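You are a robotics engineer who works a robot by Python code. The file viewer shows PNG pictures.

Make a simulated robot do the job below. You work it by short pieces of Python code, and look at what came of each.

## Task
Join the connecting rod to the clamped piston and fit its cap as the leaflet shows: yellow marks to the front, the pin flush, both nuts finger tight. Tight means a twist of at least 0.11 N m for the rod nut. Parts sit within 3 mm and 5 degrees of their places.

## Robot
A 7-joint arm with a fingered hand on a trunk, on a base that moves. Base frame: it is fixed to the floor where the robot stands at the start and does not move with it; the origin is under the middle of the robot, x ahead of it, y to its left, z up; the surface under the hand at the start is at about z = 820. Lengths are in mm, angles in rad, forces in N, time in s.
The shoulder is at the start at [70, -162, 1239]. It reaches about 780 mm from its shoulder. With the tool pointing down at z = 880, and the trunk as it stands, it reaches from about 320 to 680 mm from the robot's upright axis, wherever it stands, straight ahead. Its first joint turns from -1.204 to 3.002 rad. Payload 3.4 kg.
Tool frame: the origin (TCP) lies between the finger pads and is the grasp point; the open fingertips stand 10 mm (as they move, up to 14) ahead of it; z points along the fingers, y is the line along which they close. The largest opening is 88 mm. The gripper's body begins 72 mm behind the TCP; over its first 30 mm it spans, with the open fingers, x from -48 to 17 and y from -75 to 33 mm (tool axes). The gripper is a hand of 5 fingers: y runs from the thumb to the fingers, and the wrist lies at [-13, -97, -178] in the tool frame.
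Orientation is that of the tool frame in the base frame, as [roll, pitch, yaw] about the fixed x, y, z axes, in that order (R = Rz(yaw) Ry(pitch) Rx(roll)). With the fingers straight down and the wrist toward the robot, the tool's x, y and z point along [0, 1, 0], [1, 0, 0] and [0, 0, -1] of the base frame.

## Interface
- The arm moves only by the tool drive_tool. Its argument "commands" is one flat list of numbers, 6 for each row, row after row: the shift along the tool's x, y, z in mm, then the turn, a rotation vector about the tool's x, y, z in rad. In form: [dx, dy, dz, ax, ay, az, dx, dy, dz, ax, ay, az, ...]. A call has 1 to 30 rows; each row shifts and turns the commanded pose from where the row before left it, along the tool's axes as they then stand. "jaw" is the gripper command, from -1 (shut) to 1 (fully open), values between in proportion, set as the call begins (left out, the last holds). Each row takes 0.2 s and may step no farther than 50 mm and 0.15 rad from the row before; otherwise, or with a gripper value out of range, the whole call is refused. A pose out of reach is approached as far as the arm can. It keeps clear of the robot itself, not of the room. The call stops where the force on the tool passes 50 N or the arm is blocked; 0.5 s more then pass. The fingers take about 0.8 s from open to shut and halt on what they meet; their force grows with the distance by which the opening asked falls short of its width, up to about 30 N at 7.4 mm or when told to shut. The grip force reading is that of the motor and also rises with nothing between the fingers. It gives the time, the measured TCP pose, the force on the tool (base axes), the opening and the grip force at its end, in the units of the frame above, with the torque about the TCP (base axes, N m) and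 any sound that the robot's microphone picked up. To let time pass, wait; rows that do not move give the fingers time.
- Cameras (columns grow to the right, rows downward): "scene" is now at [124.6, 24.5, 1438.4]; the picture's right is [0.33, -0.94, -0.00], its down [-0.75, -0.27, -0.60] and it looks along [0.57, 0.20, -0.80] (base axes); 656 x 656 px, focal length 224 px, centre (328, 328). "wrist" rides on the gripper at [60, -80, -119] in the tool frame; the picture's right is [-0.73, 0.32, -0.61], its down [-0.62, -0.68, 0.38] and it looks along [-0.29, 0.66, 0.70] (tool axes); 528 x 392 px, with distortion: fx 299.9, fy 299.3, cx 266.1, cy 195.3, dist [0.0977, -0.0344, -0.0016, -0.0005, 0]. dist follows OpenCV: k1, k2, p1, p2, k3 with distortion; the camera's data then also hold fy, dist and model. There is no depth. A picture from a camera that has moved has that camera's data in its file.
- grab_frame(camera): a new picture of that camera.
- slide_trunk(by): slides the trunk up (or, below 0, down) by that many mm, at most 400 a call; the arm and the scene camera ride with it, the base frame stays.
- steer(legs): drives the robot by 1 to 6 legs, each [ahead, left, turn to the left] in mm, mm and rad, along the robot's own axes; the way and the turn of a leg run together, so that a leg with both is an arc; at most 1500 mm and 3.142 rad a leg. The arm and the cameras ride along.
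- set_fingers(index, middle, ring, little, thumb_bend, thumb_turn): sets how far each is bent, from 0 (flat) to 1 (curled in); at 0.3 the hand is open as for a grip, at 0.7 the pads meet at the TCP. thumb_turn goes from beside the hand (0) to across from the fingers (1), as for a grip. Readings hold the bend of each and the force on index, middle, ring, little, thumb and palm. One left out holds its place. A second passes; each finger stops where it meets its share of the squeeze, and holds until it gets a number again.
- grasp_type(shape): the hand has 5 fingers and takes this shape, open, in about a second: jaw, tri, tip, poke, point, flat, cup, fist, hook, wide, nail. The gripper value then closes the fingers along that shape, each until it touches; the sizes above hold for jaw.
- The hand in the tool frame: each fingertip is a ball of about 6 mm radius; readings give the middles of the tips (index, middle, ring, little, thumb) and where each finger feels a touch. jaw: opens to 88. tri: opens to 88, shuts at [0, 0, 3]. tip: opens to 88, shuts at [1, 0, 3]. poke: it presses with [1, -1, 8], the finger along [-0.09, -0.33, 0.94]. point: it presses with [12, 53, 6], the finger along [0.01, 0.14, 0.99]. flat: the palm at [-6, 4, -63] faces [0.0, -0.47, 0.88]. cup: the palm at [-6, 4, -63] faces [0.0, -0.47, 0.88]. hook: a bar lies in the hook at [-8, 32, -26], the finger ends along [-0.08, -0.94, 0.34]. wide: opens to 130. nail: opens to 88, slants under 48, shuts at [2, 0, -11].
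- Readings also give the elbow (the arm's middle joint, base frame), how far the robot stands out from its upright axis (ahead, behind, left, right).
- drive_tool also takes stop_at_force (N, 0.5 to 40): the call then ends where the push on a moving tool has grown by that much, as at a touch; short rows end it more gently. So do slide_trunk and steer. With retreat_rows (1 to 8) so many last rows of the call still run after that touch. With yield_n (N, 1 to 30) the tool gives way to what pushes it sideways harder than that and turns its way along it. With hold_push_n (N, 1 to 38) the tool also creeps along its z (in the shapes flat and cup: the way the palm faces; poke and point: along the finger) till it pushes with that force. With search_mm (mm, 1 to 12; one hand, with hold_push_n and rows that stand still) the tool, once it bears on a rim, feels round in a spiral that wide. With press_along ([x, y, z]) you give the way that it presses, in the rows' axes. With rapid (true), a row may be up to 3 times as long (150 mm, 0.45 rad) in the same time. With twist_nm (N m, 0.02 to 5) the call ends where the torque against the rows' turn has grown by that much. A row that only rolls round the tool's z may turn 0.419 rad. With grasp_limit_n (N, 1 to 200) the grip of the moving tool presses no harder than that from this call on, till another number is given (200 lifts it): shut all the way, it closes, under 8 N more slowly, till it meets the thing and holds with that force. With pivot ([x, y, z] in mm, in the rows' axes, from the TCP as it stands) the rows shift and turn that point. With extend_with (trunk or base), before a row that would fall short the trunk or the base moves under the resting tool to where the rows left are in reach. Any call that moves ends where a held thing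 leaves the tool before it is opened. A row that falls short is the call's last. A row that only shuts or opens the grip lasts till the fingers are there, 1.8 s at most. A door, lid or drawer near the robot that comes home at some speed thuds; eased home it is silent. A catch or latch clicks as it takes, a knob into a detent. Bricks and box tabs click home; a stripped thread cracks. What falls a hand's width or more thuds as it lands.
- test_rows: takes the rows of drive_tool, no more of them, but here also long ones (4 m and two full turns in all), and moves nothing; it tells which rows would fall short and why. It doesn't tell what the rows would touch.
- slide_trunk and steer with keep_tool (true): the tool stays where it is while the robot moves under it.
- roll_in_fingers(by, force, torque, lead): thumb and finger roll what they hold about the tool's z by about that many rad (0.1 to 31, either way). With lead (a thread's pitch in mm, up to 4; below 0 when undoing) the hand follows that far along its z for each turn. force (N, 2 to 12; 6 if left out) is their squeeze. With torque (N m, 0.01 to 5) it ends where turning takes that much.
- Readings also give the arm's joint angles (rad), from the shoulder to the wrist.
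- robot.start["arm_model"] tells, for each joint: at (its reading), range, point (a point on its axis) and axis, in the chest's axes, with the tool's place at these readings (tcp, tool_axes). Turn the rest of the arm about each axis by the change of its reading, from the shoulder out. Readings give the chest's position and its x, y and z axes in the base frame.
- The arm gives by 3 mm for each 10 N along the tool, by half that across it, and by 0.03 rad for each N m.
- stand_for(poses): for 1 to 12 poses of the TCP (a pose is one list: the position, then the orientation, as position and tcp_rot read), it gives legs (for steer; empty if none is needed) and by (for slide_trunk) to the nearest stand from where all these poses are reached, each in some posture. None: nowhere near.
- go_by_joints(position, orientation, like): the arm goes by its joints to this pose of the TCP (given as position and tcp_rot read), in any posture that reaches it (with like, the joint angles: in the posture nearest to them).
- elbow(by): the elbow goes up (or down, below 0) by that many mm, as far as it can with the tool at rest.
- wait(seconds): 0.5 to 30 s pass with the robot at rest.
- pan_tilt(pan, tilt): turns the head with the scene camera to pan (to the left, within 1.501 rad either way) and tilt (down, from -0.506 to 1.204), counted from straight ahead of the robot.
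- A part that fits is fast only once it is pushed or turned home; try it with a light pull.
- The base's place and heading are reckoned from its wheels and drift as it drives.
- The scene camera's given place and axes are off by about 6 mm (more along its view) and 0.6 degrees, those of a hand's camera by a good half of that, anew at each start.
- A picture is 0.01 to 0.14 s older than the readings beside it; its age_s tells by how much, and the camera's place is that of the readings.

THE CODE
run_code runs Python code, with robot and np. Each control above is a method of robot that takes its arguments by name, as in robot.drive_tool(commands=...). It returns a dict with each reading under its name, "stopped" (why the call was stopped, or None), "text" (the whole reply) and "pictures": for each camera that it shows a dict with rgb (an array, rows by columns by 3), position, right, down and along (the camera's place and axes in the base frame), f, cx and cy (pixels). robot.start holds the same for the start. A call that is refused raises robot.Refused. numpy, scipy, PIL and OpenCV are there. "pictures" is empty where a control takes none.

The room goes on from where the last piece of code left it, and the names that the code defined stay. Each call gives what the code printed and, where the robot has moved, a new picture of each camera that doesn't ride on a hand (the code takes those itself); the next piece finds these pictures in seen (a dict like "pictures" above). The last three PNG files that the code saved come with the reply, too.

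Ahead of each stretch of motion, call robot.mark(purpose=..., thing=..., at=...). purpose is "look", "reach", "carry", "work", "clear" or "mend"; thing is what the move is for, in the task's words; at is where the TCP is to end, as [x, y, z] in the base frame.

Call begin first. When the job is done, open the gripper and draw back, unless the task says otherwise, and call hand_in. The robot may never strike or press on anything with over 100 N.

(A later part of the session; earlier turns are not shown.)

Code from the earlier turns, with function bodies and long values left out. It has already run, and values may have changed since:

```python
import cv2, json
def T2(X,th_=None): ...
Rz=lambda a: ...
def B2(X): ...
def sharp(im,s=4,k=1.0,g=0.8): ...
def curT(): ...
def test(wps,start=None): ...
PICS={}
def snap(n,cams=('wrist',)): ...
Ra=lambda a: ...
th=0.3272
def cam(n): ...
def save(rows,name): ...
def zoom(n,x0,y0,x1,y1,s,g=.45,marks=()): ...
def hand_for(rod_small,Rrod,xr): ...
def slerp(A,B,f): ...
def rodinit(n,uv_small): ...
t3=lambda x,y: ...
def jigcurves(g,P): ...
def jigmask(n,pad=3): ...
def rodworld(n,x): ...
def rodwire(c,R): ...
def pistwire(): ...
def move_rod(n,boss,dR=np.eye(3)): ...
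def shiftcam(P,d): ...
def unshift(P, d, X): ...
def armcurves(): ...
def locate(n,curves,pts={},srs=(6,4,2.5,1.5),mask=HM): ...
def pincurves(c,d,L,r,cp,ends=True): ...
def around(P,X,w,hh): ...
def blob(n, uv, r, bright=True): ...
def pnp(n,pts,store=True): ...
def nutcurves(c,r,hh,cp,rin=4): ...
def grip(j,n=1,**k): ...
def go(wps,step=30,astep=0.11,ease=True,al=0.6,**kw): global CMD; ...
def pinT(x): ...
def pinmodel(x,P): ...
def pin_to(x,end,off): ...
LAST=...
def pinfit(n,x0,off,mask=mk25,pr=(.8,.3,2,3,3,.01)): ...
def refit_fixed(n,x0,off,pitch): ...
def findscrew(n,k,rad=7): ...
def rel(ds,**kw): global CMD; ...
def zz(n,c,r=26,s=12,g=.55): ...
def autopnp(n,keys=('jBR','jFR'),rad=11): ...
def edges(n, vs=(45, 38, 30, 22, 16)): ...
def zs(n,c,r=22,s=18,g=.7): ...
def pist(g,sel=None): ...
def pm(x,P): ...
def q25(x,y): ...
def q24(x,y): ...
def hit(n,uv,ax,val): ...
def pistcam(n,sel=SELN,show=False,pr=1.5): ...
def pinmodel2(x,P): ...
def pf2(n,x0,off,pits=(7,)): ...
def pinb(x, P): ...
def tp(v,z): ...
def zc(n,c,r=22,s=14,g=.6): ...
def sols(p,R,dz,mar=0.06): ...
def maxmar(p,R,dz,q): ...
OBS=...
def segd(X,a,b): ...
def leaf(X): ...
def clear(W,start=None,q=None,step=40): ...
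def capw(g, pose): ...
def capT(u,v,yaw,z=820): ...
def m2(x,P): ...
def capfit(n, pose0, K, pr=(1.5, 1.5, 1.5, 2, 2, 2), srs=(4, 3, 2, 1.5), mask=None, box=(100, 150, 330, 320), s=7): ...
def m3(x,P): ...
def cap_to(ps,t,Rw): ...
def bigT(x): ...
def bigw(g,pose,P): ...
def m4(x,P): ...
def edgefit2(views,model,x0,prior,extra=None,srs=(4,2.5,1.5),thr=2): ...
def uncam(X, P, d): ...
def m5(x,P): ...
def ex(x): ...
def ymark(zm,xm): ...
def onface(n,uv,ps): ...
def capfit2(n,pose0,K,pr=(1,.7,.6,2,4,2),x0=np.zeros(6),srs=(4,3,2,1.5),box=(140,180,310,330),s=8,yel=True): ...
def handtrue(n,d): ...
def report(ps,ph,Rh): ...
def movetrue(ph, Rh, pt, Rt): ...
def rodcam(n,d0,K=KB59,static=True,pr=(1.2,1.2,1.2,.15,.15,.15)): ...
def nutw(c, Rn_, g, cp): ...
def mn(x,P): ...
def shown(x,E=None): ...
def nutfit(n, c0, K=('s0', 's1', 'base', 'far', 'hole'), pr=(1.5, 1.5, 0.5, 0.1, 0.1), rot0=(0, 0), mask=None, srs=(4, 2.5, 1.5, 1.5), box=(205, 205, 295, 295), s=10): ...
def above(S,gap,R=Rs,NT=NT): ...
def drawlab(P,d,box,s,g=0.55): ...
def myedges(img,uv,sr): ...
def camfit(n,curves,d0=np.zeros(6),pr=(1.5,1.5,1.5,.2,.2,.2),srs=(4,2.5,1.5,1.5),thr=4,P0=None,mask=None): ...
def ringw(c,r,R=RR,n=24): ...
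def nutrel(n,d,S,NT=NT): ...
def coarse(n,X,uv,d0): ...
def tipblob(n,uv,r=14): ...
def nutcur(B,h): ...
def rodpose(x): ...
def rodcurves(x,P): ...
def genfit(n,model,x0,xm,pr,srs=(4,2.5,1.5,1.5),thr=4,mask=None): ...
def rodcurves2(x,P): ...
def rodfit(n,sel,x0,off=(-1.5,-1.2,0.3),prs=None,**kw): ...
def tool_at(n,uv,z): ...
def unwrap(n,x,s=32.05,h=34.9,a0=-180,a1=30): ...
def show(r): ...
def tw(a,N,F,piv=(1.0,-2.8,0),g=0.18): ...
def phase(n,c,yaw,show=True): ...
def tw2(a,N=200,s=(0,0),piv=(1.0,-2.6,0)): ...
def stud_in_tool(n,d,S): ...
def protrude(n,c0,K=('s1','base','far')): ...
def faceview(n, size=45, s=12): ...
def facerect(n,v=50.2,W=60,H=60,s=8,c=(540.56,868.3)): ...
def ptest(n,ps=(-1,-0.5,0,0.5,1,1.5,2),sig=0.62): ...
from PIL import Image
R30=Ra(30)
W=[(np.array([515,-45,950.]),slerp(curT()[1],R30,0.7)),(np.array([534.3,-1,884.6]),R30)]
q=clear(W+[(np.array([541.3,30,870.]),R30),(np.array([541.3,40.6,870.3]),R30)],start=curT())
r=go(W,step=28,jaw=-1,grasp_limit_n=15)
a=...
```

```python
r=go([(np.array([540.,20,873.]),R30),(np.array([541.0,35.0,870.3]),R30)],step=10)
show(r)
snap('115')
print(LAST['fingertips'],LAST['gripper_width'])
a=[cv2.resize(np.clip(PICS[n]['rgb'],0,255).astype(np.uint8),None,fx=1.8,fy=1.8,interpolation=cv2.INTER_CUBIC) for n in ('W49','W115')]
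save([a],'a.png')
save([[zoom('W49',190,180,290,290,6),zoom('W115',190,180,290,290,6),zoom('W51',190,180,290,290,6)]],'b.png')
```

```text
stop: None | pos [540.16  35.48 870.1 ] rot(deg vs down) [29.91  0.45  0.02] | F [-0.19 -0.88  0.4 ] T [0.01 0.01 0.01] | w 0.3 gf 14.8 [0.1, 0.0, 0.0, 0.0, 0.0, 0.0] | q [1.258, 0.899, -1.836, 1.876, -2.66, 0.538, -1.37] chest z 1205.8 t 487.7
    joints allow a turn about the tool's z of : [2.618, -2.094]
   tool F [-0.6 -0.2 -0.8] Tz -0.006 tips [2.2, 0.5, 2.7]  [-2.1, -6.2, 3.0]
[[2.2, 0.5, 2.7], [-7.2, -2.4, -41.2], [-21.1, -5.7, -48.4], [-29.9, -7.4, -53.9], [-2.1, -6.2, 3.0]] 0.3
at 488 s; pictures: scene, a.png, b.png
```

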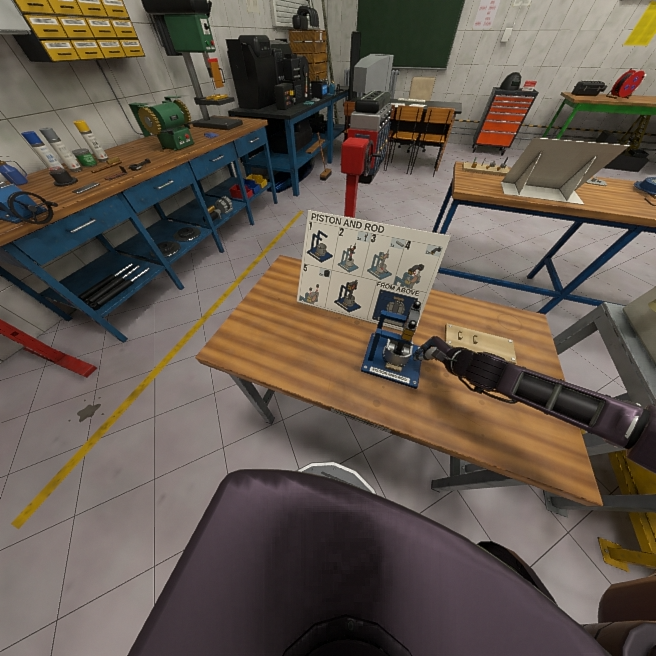

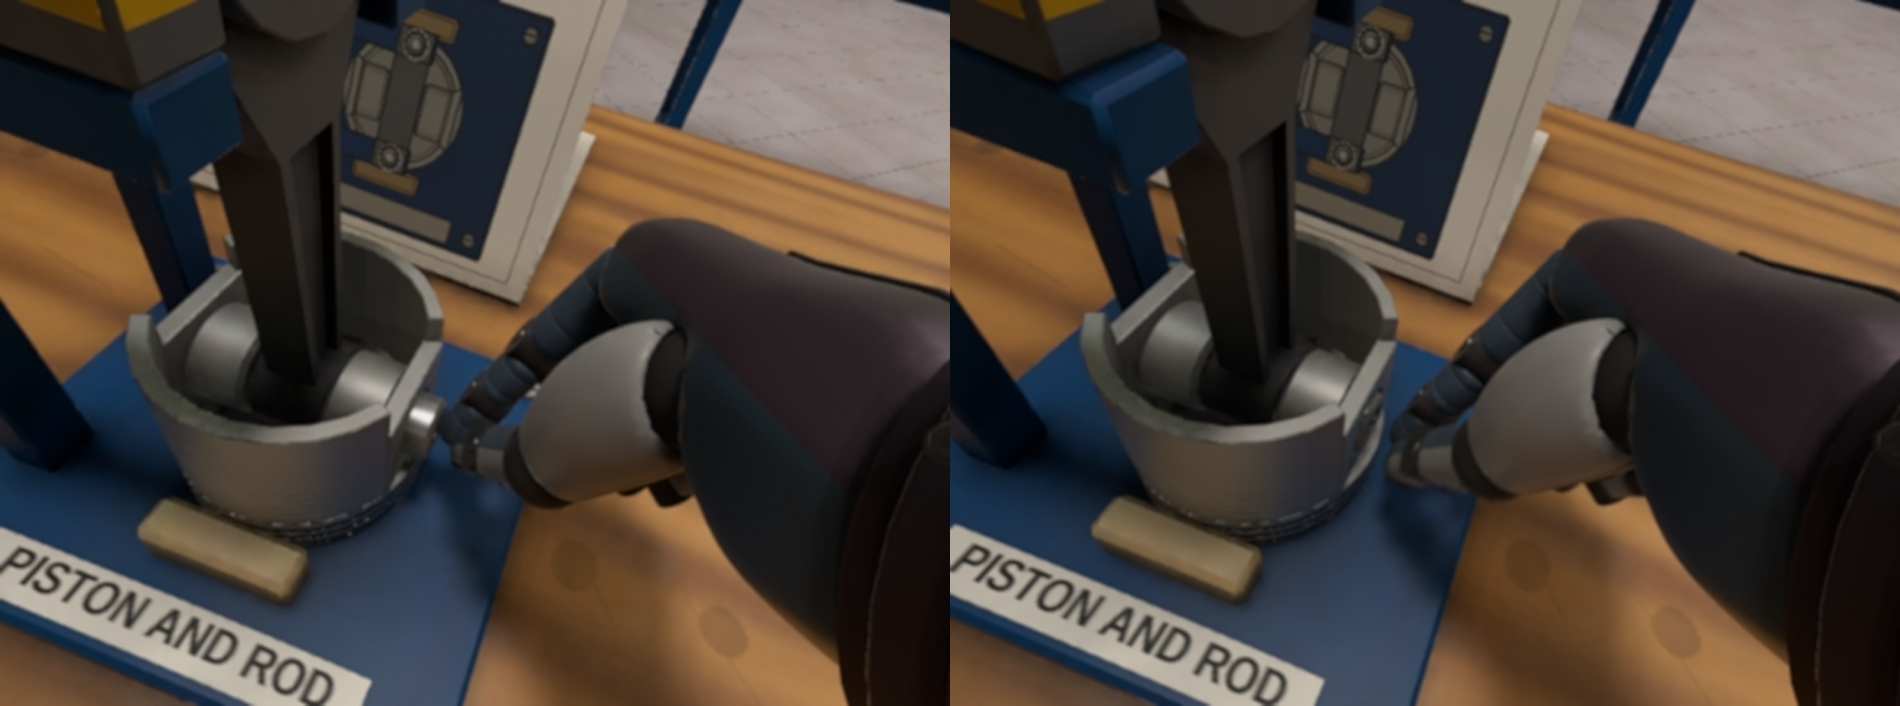

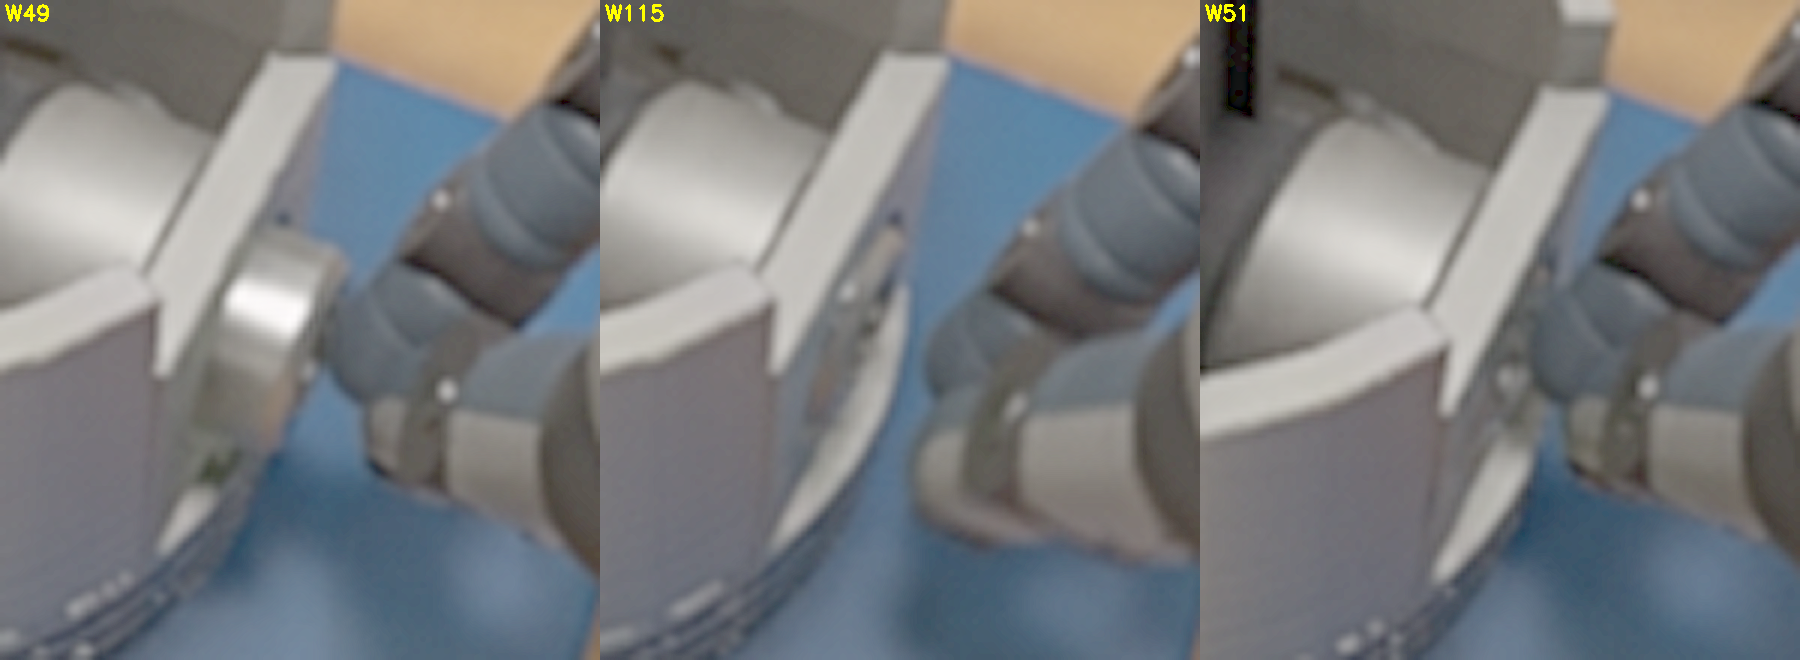

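```python
snap('116')
for n in ('W49','W50','W51','W115','W116'):
    x=pistcam(n); p,R=PICS[n]['tcp']; Rt=Rz(-th)@R
    tips=np.array(PICS[n]['read']['fingertips'])
    print('   index',(T2(p)+x+Rt@tips[0]).round(2),'thumb',(T2(p)+x+Rt@tips[4]).round(2))
save([[zoom('W49',190,180,290,290,6),zoom('W116',190,180,290,290,6),zoom('W51',190,180,290,290,6)]],'b.png')
```

```text
W49 off [-0.78 -0.5  -0.73] [0.08 0.06 0.12] 0.3 true TCP [540.51  34.28 869.27]
   index [541.92  38.18 867.71] thumb [539.29  31.62 865.89]
W50 off [-1.07  0.1  -0.15] [0.07 0.05 0.12] 0.31 true TCP [540.45  39.87 869.75]
   index [541.85  43.77 868.2 ] thumb [539.23  37.21 866.37]
W51 off [-0.65  0.65 -0.48] [0.07 0.05 0.11] 0.3 true TCP [540.61  41.24 870.02]
   index [542.02  45.14 868.46] thumb [539.39  38.59 866.64]
W115 off [ 0.11 -0.18 -1.26] [0.07 0.06 0.11] 0.29 true TCP [540.27  35.3  868.84]
   index [540.76  38.55 867.59] thumb [534.05  34.96 865.24]
W116 off [ 0.06 -0.36 -1.27] [0.06 0.06 0.11] 0.27 true TCP [540.22  35.12 868.83]
   index [540.71  38.38 867.58] thumb [534.    34.78 865.23]
at 490 s; pictures: b.png
```

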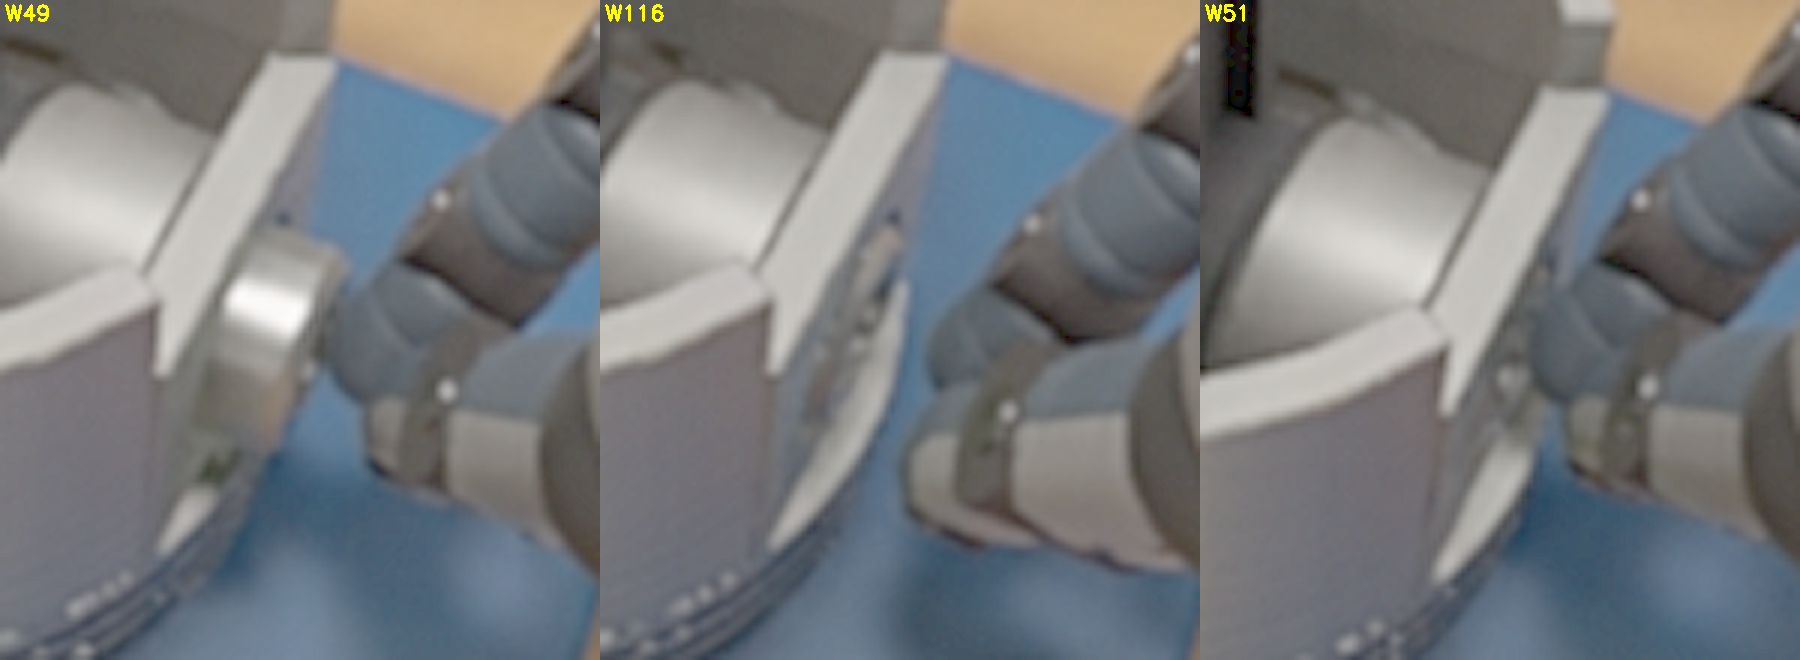

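```python
robot.mark(purpose='mend',thing='pin (press flush)',at=B2(np.array([547.7,42.0,870.8])).tolist())
r=rel([(3,1,0.3),(3,1,0.3),(1.5,1,0.1)]+[(0,0.6,0)]*6,stop_at_force=2.5)
show(r)
snap('117')
n='W117';x=pistcam(n); p,R=PICS[n]['tcp']; Rt=Rz(-th)@R
tips=np.array(PICS[n]['read']['fingertips'])
print('   index',(T2(p)+x+Rt@tips[0]).round(2),'thumb',(T2(p)+x+Rt@tips[4]).round(2))
print(LAST['text'])
save([[zoom('W116',190,180,290,290,6),zoom('W117',190,180,290,290,6),zoom('W51',190,180,290,290,6)]],'b.png')
```

```text
stop: None | pos [548.63  39.89 868.9 ] rot(deg vs down) [29.91  0.45  0.02] | F [ 0.32 -0.   -0.1 ] T [ 0.02 -0.03 -0.02] | w 0.3 gf 15.2 [0.0, 0.0, 0.0, 0.1, 0.0, 0.0] | q [1.267, 0.871, -1.836, 1.845, -2.639, 0.532, -1.379] chest z 1205.8 t 492.3
    joints allow a turn about the tool's z of : [2.618, -2.094]
   tool F [-0.1  0.3  0.1] Tz 0.003 tips [2.5, 0.8, 3.5]  [-5.0, -4.8, 2.5]
W117 off [ 0.07  0.58 -0.06] [0.06 0.06 0.1 ] 0.32 true TCP [548.69  40.47 868.84]
   index [549.47  44.39 867.05] thumb [543.87  37.38 864.22]
clock: 492.3
position: [506.7, 214.1, 868.9]
tcp_rot: [-3.133, -0.522, 1.896]
force: [0.3, 0.1, -0.1]
wrist_torque: [0.03, -0.02, -0.02]
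gripper_width: 0.3
finger_force: 15.2
shape: tip
bend: [0.71, 0.93, 0.95, 0.96, 0.7, 1.0]
finger forces: [0.0, 0.0, 0.0, 0.1, 0.0, 0.0]
fingertips: [[2.5, 0.8, 3.5], [-8.3, -3.0, -39.8], [-21.1, -6.0, -45.7], [-31.7, -6.2, -52.5], [-5.0, -4.8, 2.5]]
joint angles: [1.267, 0.871, -1.836, 1.845, -2.639, 0.532, -1.379]
elbow: [380.9, -135.0, 1131.5]
joints allow a turn about the tool's z of: [2.618, -2.094]
trunk travel left (down, up): [-693.0, 247.0]
robot x, y, heading: [-3.4, 136.8, 0.329]
stands out: [545.0, 261.0, 261.0, 452.0]
chest position: [-3.0, 132.2, 1205.8]
chest axes: [[0.9474, 0.32, -0.0008], [-0.32, 0.9474, 0.0018], [0.0013, -0.0014, 1.0]]
head pan, tilt: [0.34, 0.922]
at 493 s; pictures: scene, b.png
```

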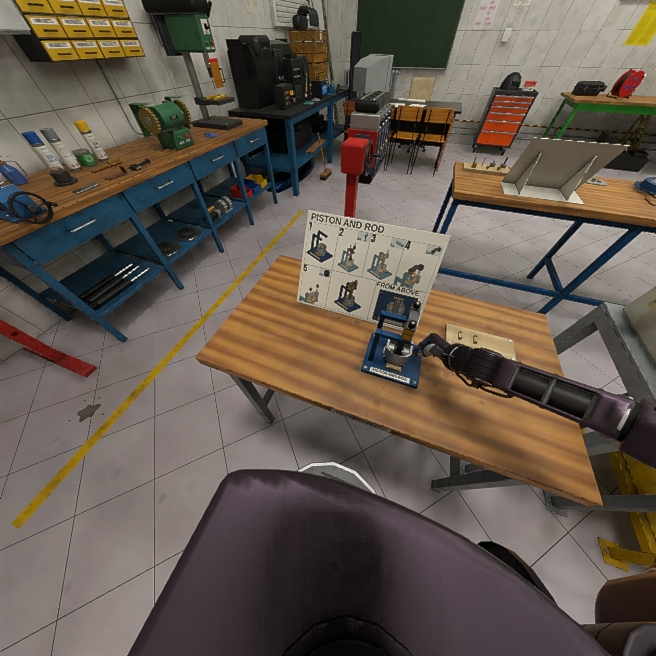

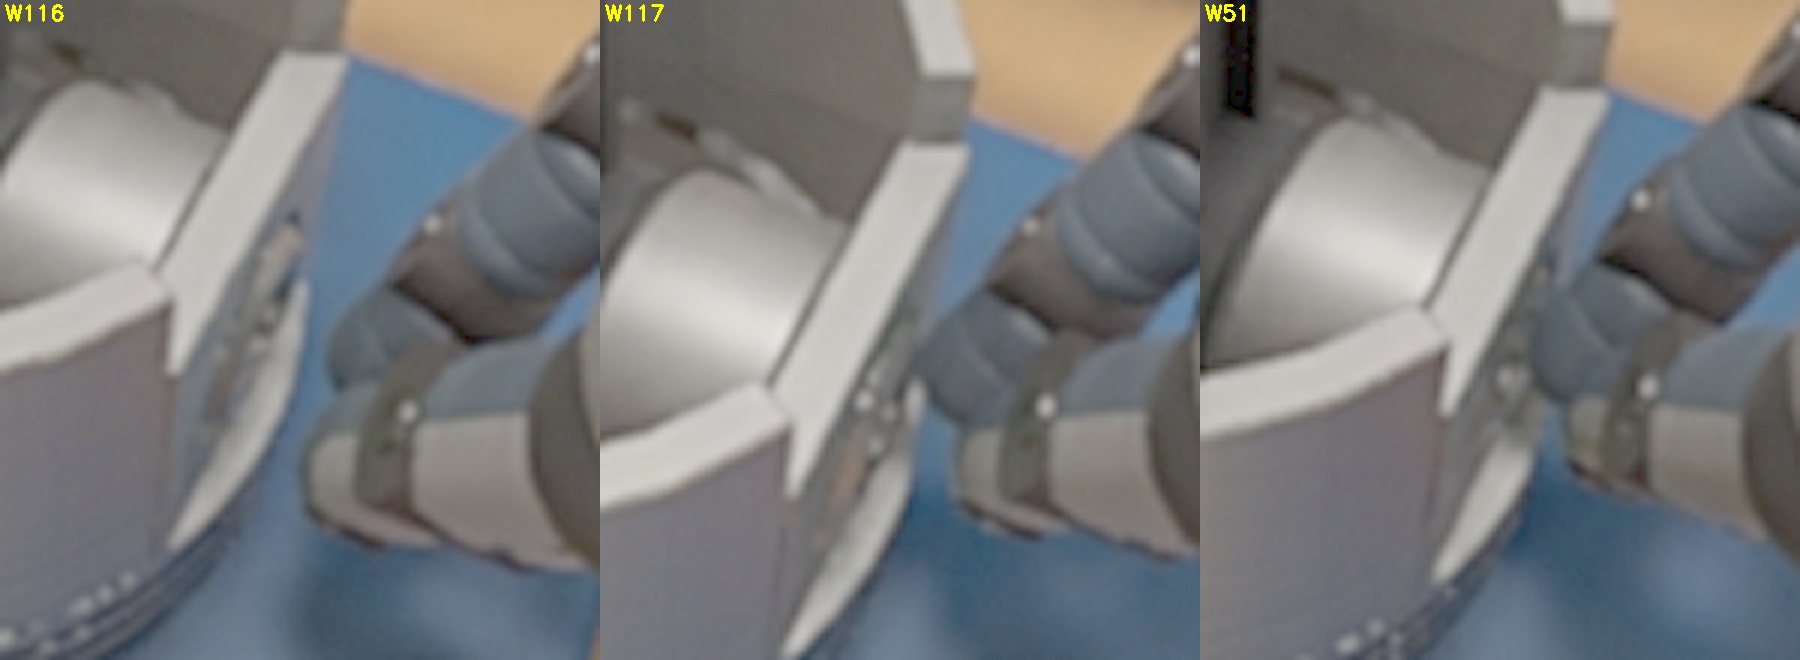

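```python
r=rel([(-0.7,0.4,0.4),(-0.6,0.4,0.4)]+[(0,0.45,0)]*4,stop_at_force=2.0)
show(r)
snap('118')
n='W118';x=pistcam(n); p,R=PICS[n]['tcp']; Rt=Rz(-th)@R
tips=np.array(PICS[n]['read']['fingertips'])
print('   index',(T2(p)+x+Rt@tips[0]).round(2),'thumb',(T2(p)+x+Rt@tips[4]).round(2))
print(LAST['text'][:600])
save([[zoom('W117',190,180,290,290,6),zoom('W118',190,180,290,290,6),zoom('W51',190,180,290,290,6)]],'b.png')
```

```text
stop: stopped in row 6: the force on the tool changed by as much as was asked; the commanded pose now lies on the row's line, as far along as the tool got | pos [547.5   42.49 870.2 ] rot(deg vs down) [30.08  0.05  0.12] | F [-0.22 -0.66 -0.3 ] T [-0.04 -0.02  0.03] | w 0.3 gf 15.2 [0.0, 0.1, 0.0, 0.0, 0.0, 0.0] | q [1.255, 0.873, -1.824, 1.854, -2.658, 0.539, -1.368] chest z 1205.8 t 496.6
    joints allow a turn about the tool's z of : [2.618, -2.094]
    stopped in row 6 : the force on the tool changed by as much as was asked; the commanded pose now lies on the row's line, as far along as the tool got
   tool F [-0.7 -0.2 -0.1] Tz -0.035 tips [1.7, 1.5, 3.0]  [-5.0, -4.8, 2.5]
W118 off [ 0.25 -0.44 -0.47] [0.06 0.05 0.11] 0.29 true TCP [547.75  42.05 869.73]
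   index [549.25  45.03 867.99] thumb [542.96  38.97 865.07]
clock: 496.6
position: [504.8, 216.2, 870.2]
tcp_rot: [3.142, -0.525, 1.9]
force: [0.0, -0.7, -0.3]
wrist_torque: [-0.03, -0.03, 0.03]
gripper_width: 0.3
finger_force: 15.2
shape: tip
bend: [0.71, 0.93, 0.95, 0.96, 0.7, 1.0]
finger forces: [0.0, 0.1, 0.0, 0.0, 0.0, 0.0]
fingertips: [[1.7, 1.5, 3.0], [-8.3, -3.0, -39.8], [-21.1, -6.0, -45.7], [-31.7, -6.2, -52.5], [-5.0, -4.8, 2.5]]
joint angles: [1.255, 0.873, -1.824, 1.854, -2.658, 0.539, -1.368]
elbow: [380.2, -137.1, 1132.4]
joints allow a turn about the tool's z of: [2.618, -2.094]
trunk travel left (down, up): [-692.0, 248.0]
robot x, y,
at 497 s; pictures: scene, b.png
```

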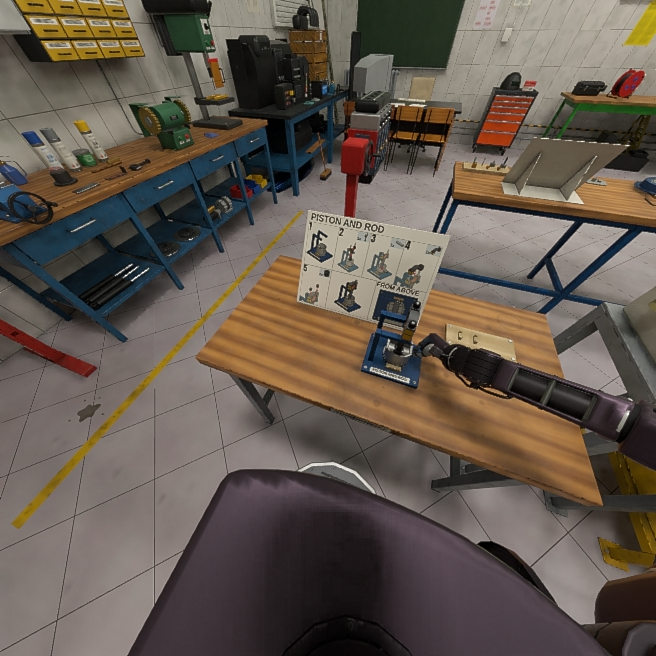

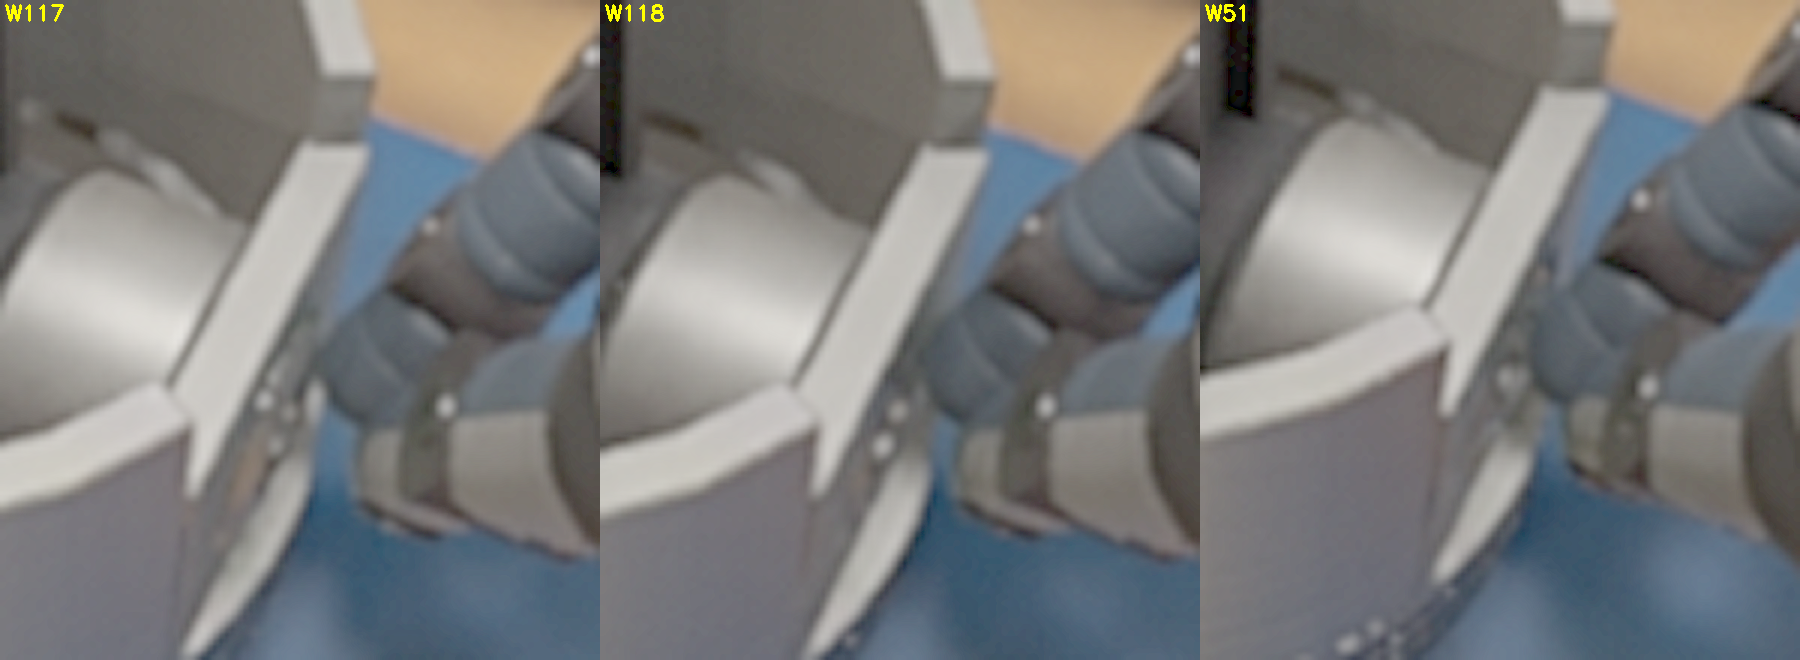

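```python
robot.mark(purpose='clear',thing='pin',at=B2(np.array([500,-70,965.])).tolist())
CMD=None
r=go([(np.array([545.,30,872.]),R30),(np.array([534.3,-1,884.6]),R30)],step=14)
show(r)
snap('119')
ptest('W119')
save([[zoom('W52',130,160,230,270,6),zoom('W114',130,160,230,270,6),zoom('W119',130,160,230,270,6)]],'b.png')
a=[cv2.resize(np.clip(PICS[n]['rgb'],0,255).astype(np.uint8),None,fx=1.8,fy=1.8,interpolation=cv2.INTER_CUBIC) for n in ('W114','W119')]
save([a],'a.png')
```

```text
stop: None | pos [533.7   -0.98 883.8 ] rot(deg vs down) [30.08 -0.04  0.14] | F [0.19 0.57 0.5 ] T [-0.   -0.01 -0.02] | w 0.3 gf 14.6 [0.0, 0.0, 0.1, 0.1, 0.0, 0.0] | q [1.309, 1.012, -1.868, 1.916, -2.592, 0.473, -1.452] chest z 1205.8 t 498.3
    joints allow a turn about the tool's z of : [2.618, -2.094]
   tool F [ 0.7  0.2 -0.1] Tz 0.013 tips [1.7, 1.5, 3.0]  [-5.0, -4.8, 2.5]
W119 (51, 58) {-1: np.float64(0.73), -0.5: np.float64(0.9), 0: np.float64(0.97), 0.5: np.float64(0.93), 1: np.float64(0.78), 1.5: np.float64(0.58), 2: np.float64(0.4)}
at 499 s; pictures: scene, b.png, a.png
```

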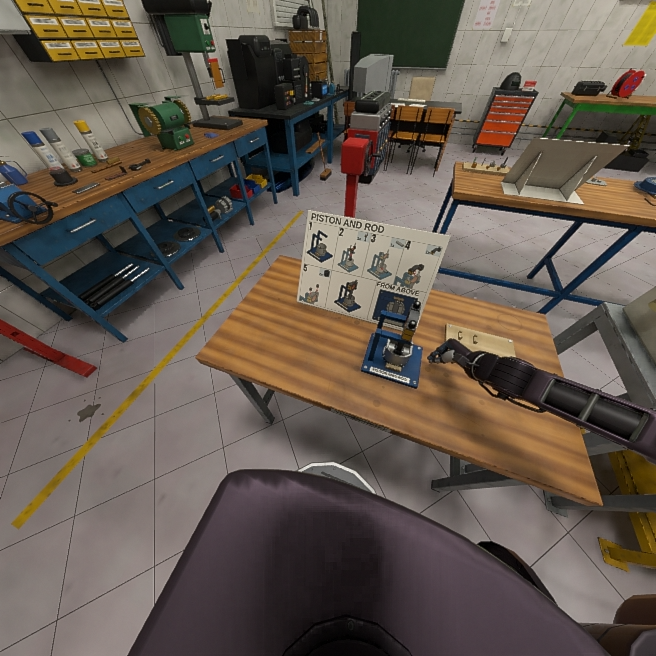

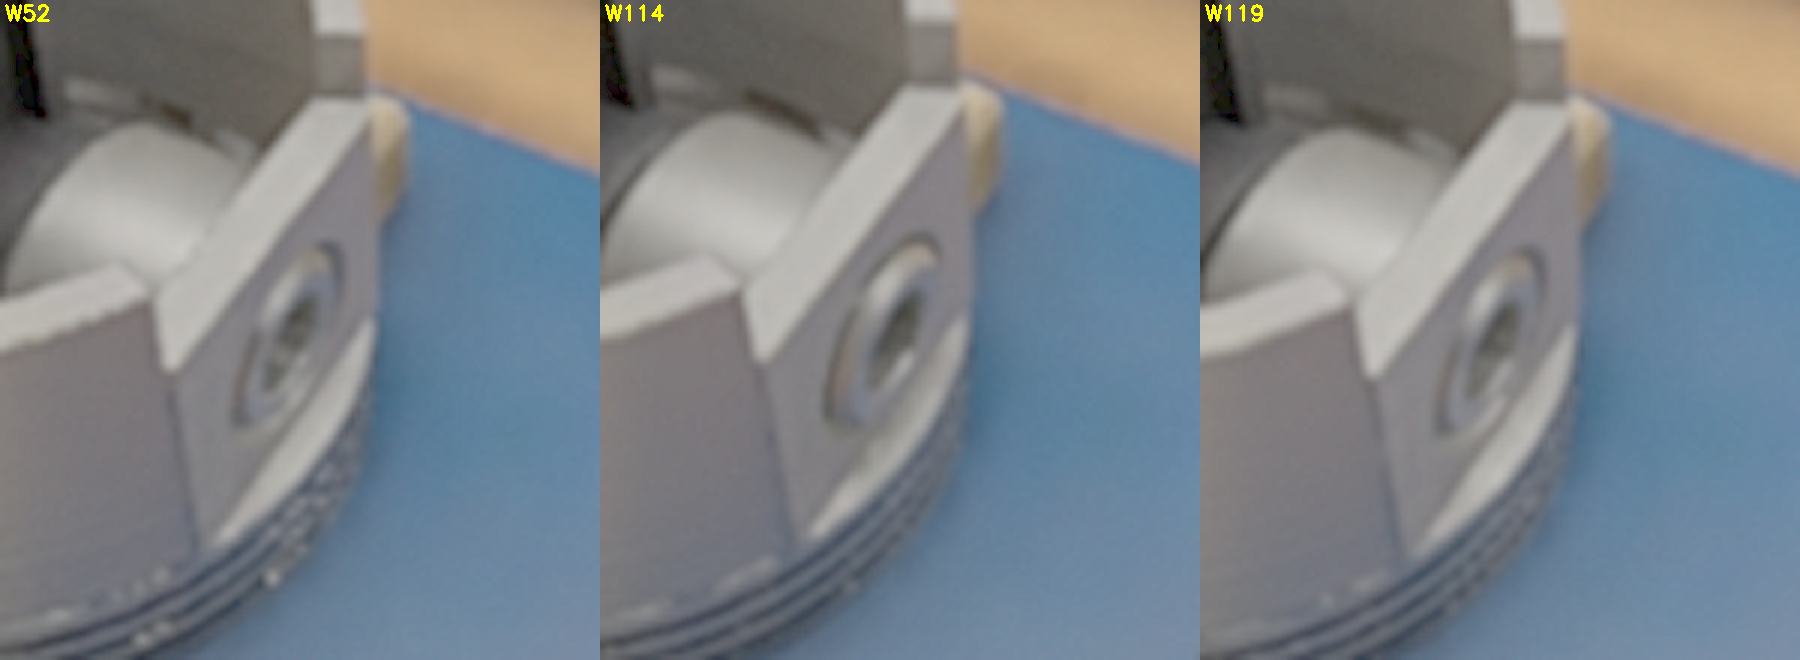

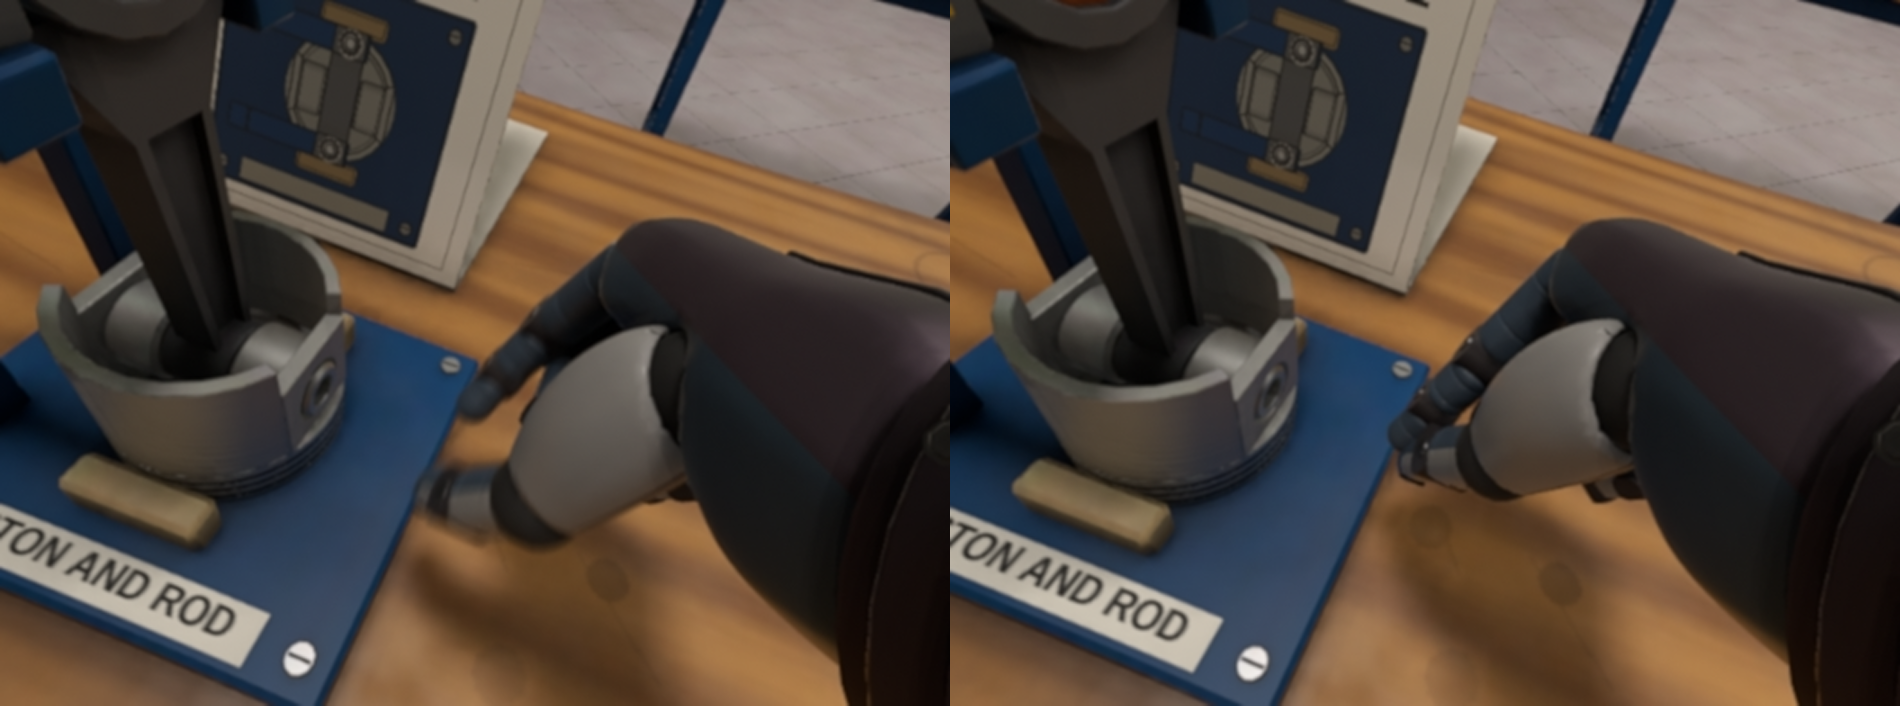

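```python
end=np.array([505,-85,1010.])
robot.mark(purpose='clear',thing='piston and rod',at=B2(end).tolist())
r=go([(end,R30)],step=30,jaw=1)
show(r)
snap('120',('wrist','scene'))
Image.fromarray(sharp(cv2.resize(PICS['W120']['rgb'],None,fx=3,fy=3,interpolation=cv2.INTER_CUBIC),3,.8,.7)).save('a.png')
save([[zoom('S120',340,270,460,400,8)]],'b.png')
```

```text
stop: None | pos [ 503.24  -84.2  1010.5 ] rot(deg vs down) [29.79 -0.05 -0.06] | F [ 0.25 -0.19 -0.2 ] T [-0.01  0.   -0.01] | w 79.0 gf 0.2 [0.0, 0.1, 0.0, 0.1, 0.0, 0.1] | q [1.792, 1.372, -1.998, 2.105, -1.843, 0.578, -2.11] chest z 1205.2 t 500.5
    joints allow a turn about the tool's z of : [2.269, -0.175]
   tool F [-0.3  0.3  0.1] Tz 0.010 tips [-0.1, 46.0, 2.8]  [0.8, -50.1, 1.5]
at 501 s; pictures: scene, a.png, b.png
```

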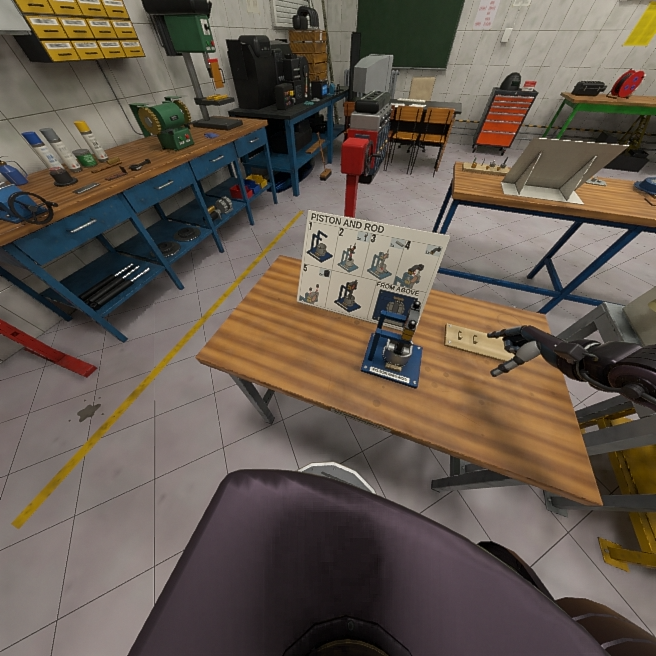

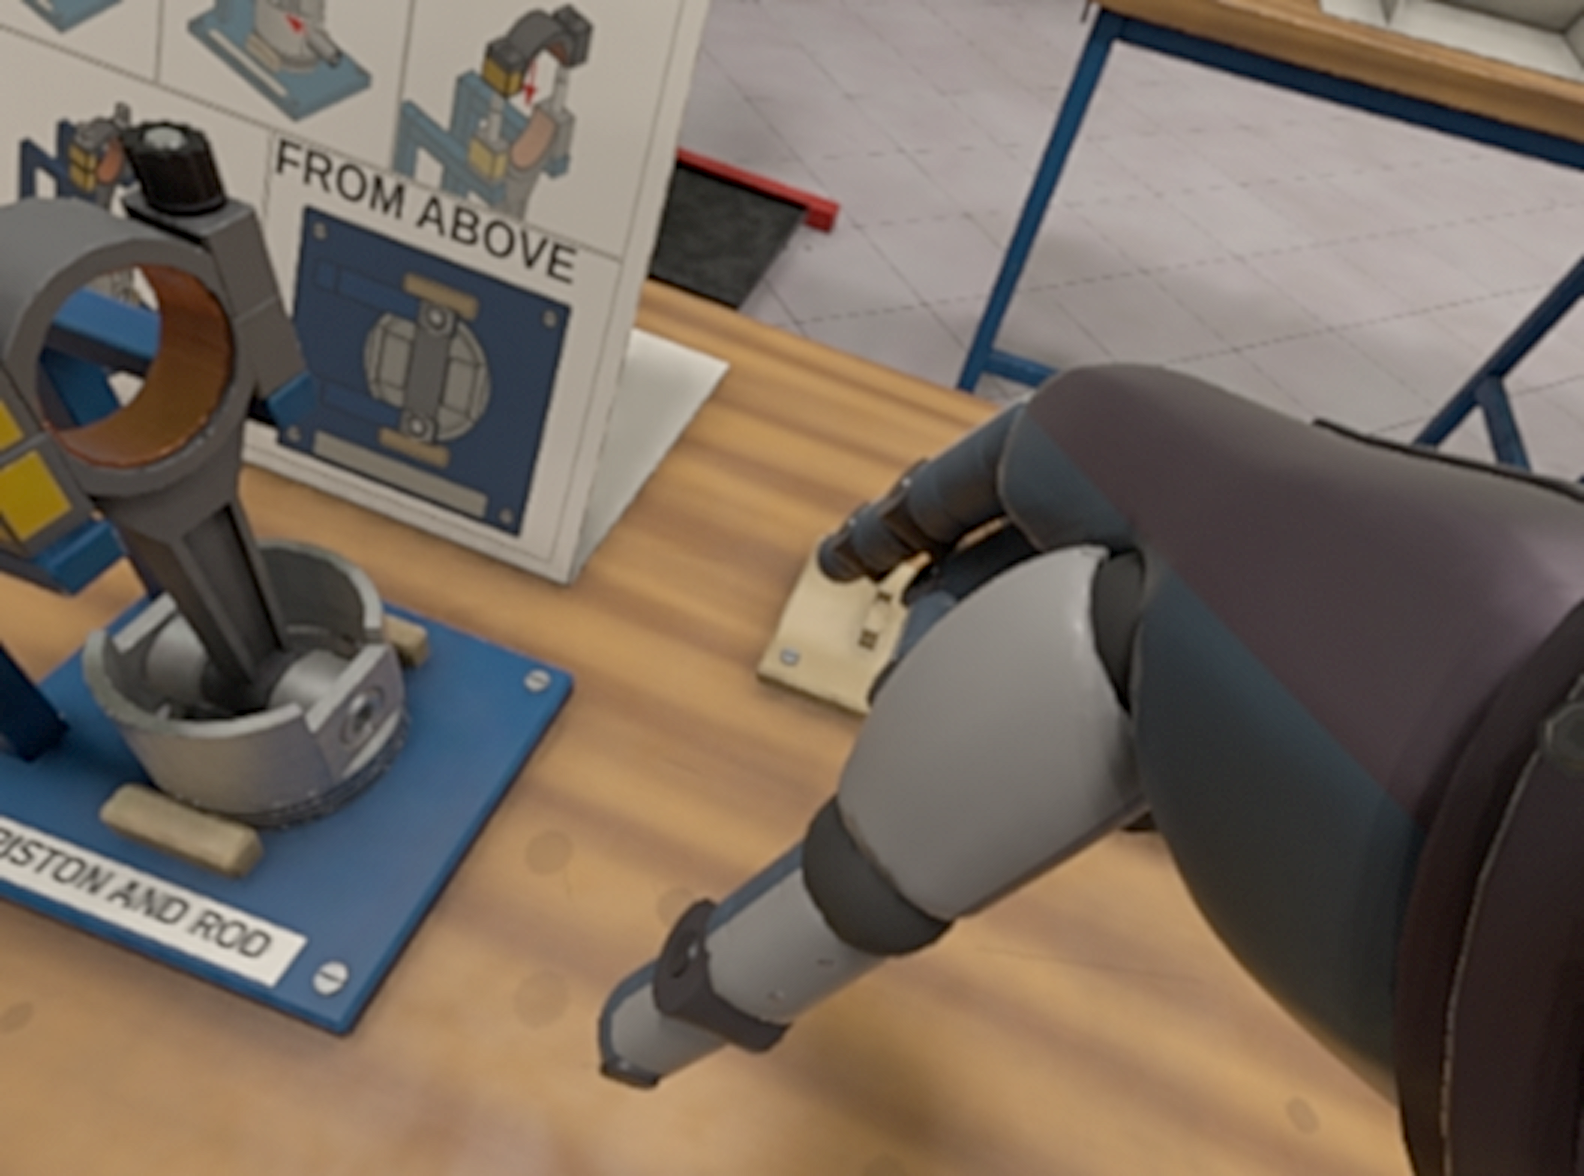

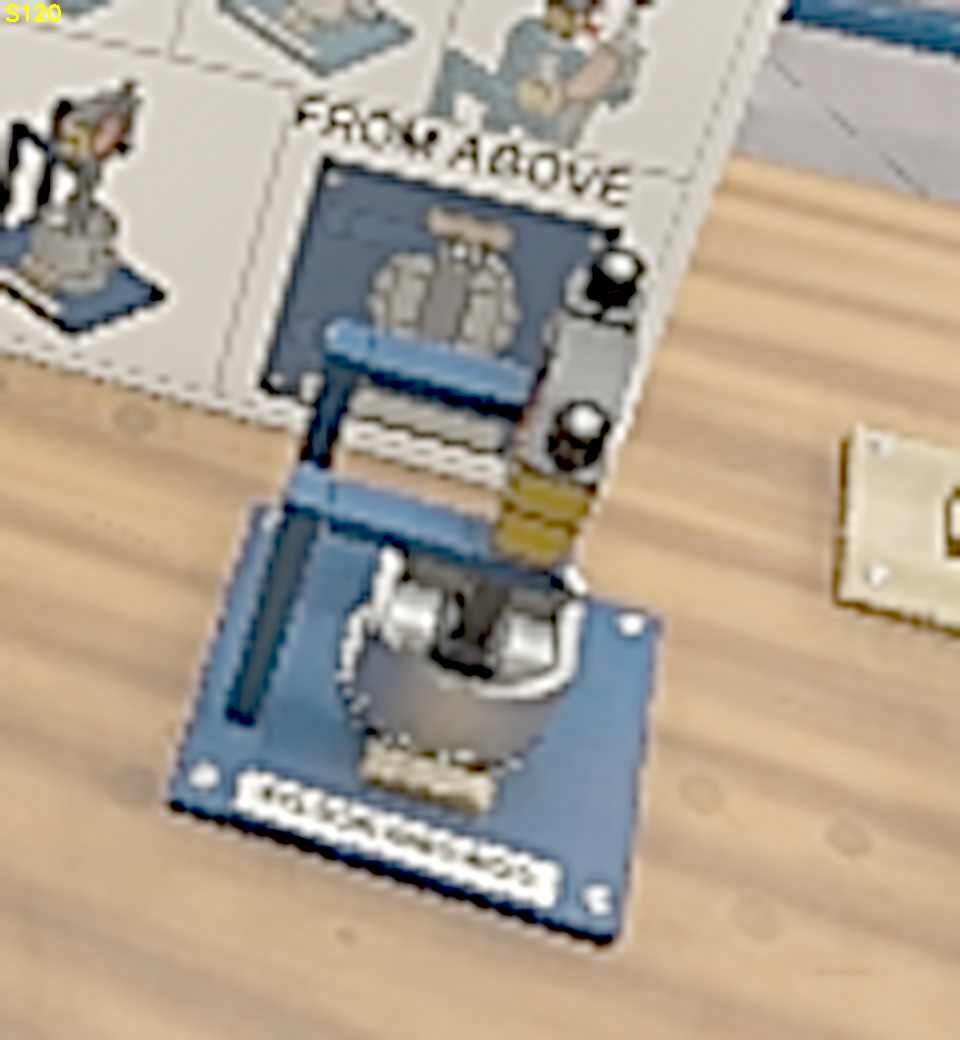

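Request:
hand_in()

```text
Handed in.
```

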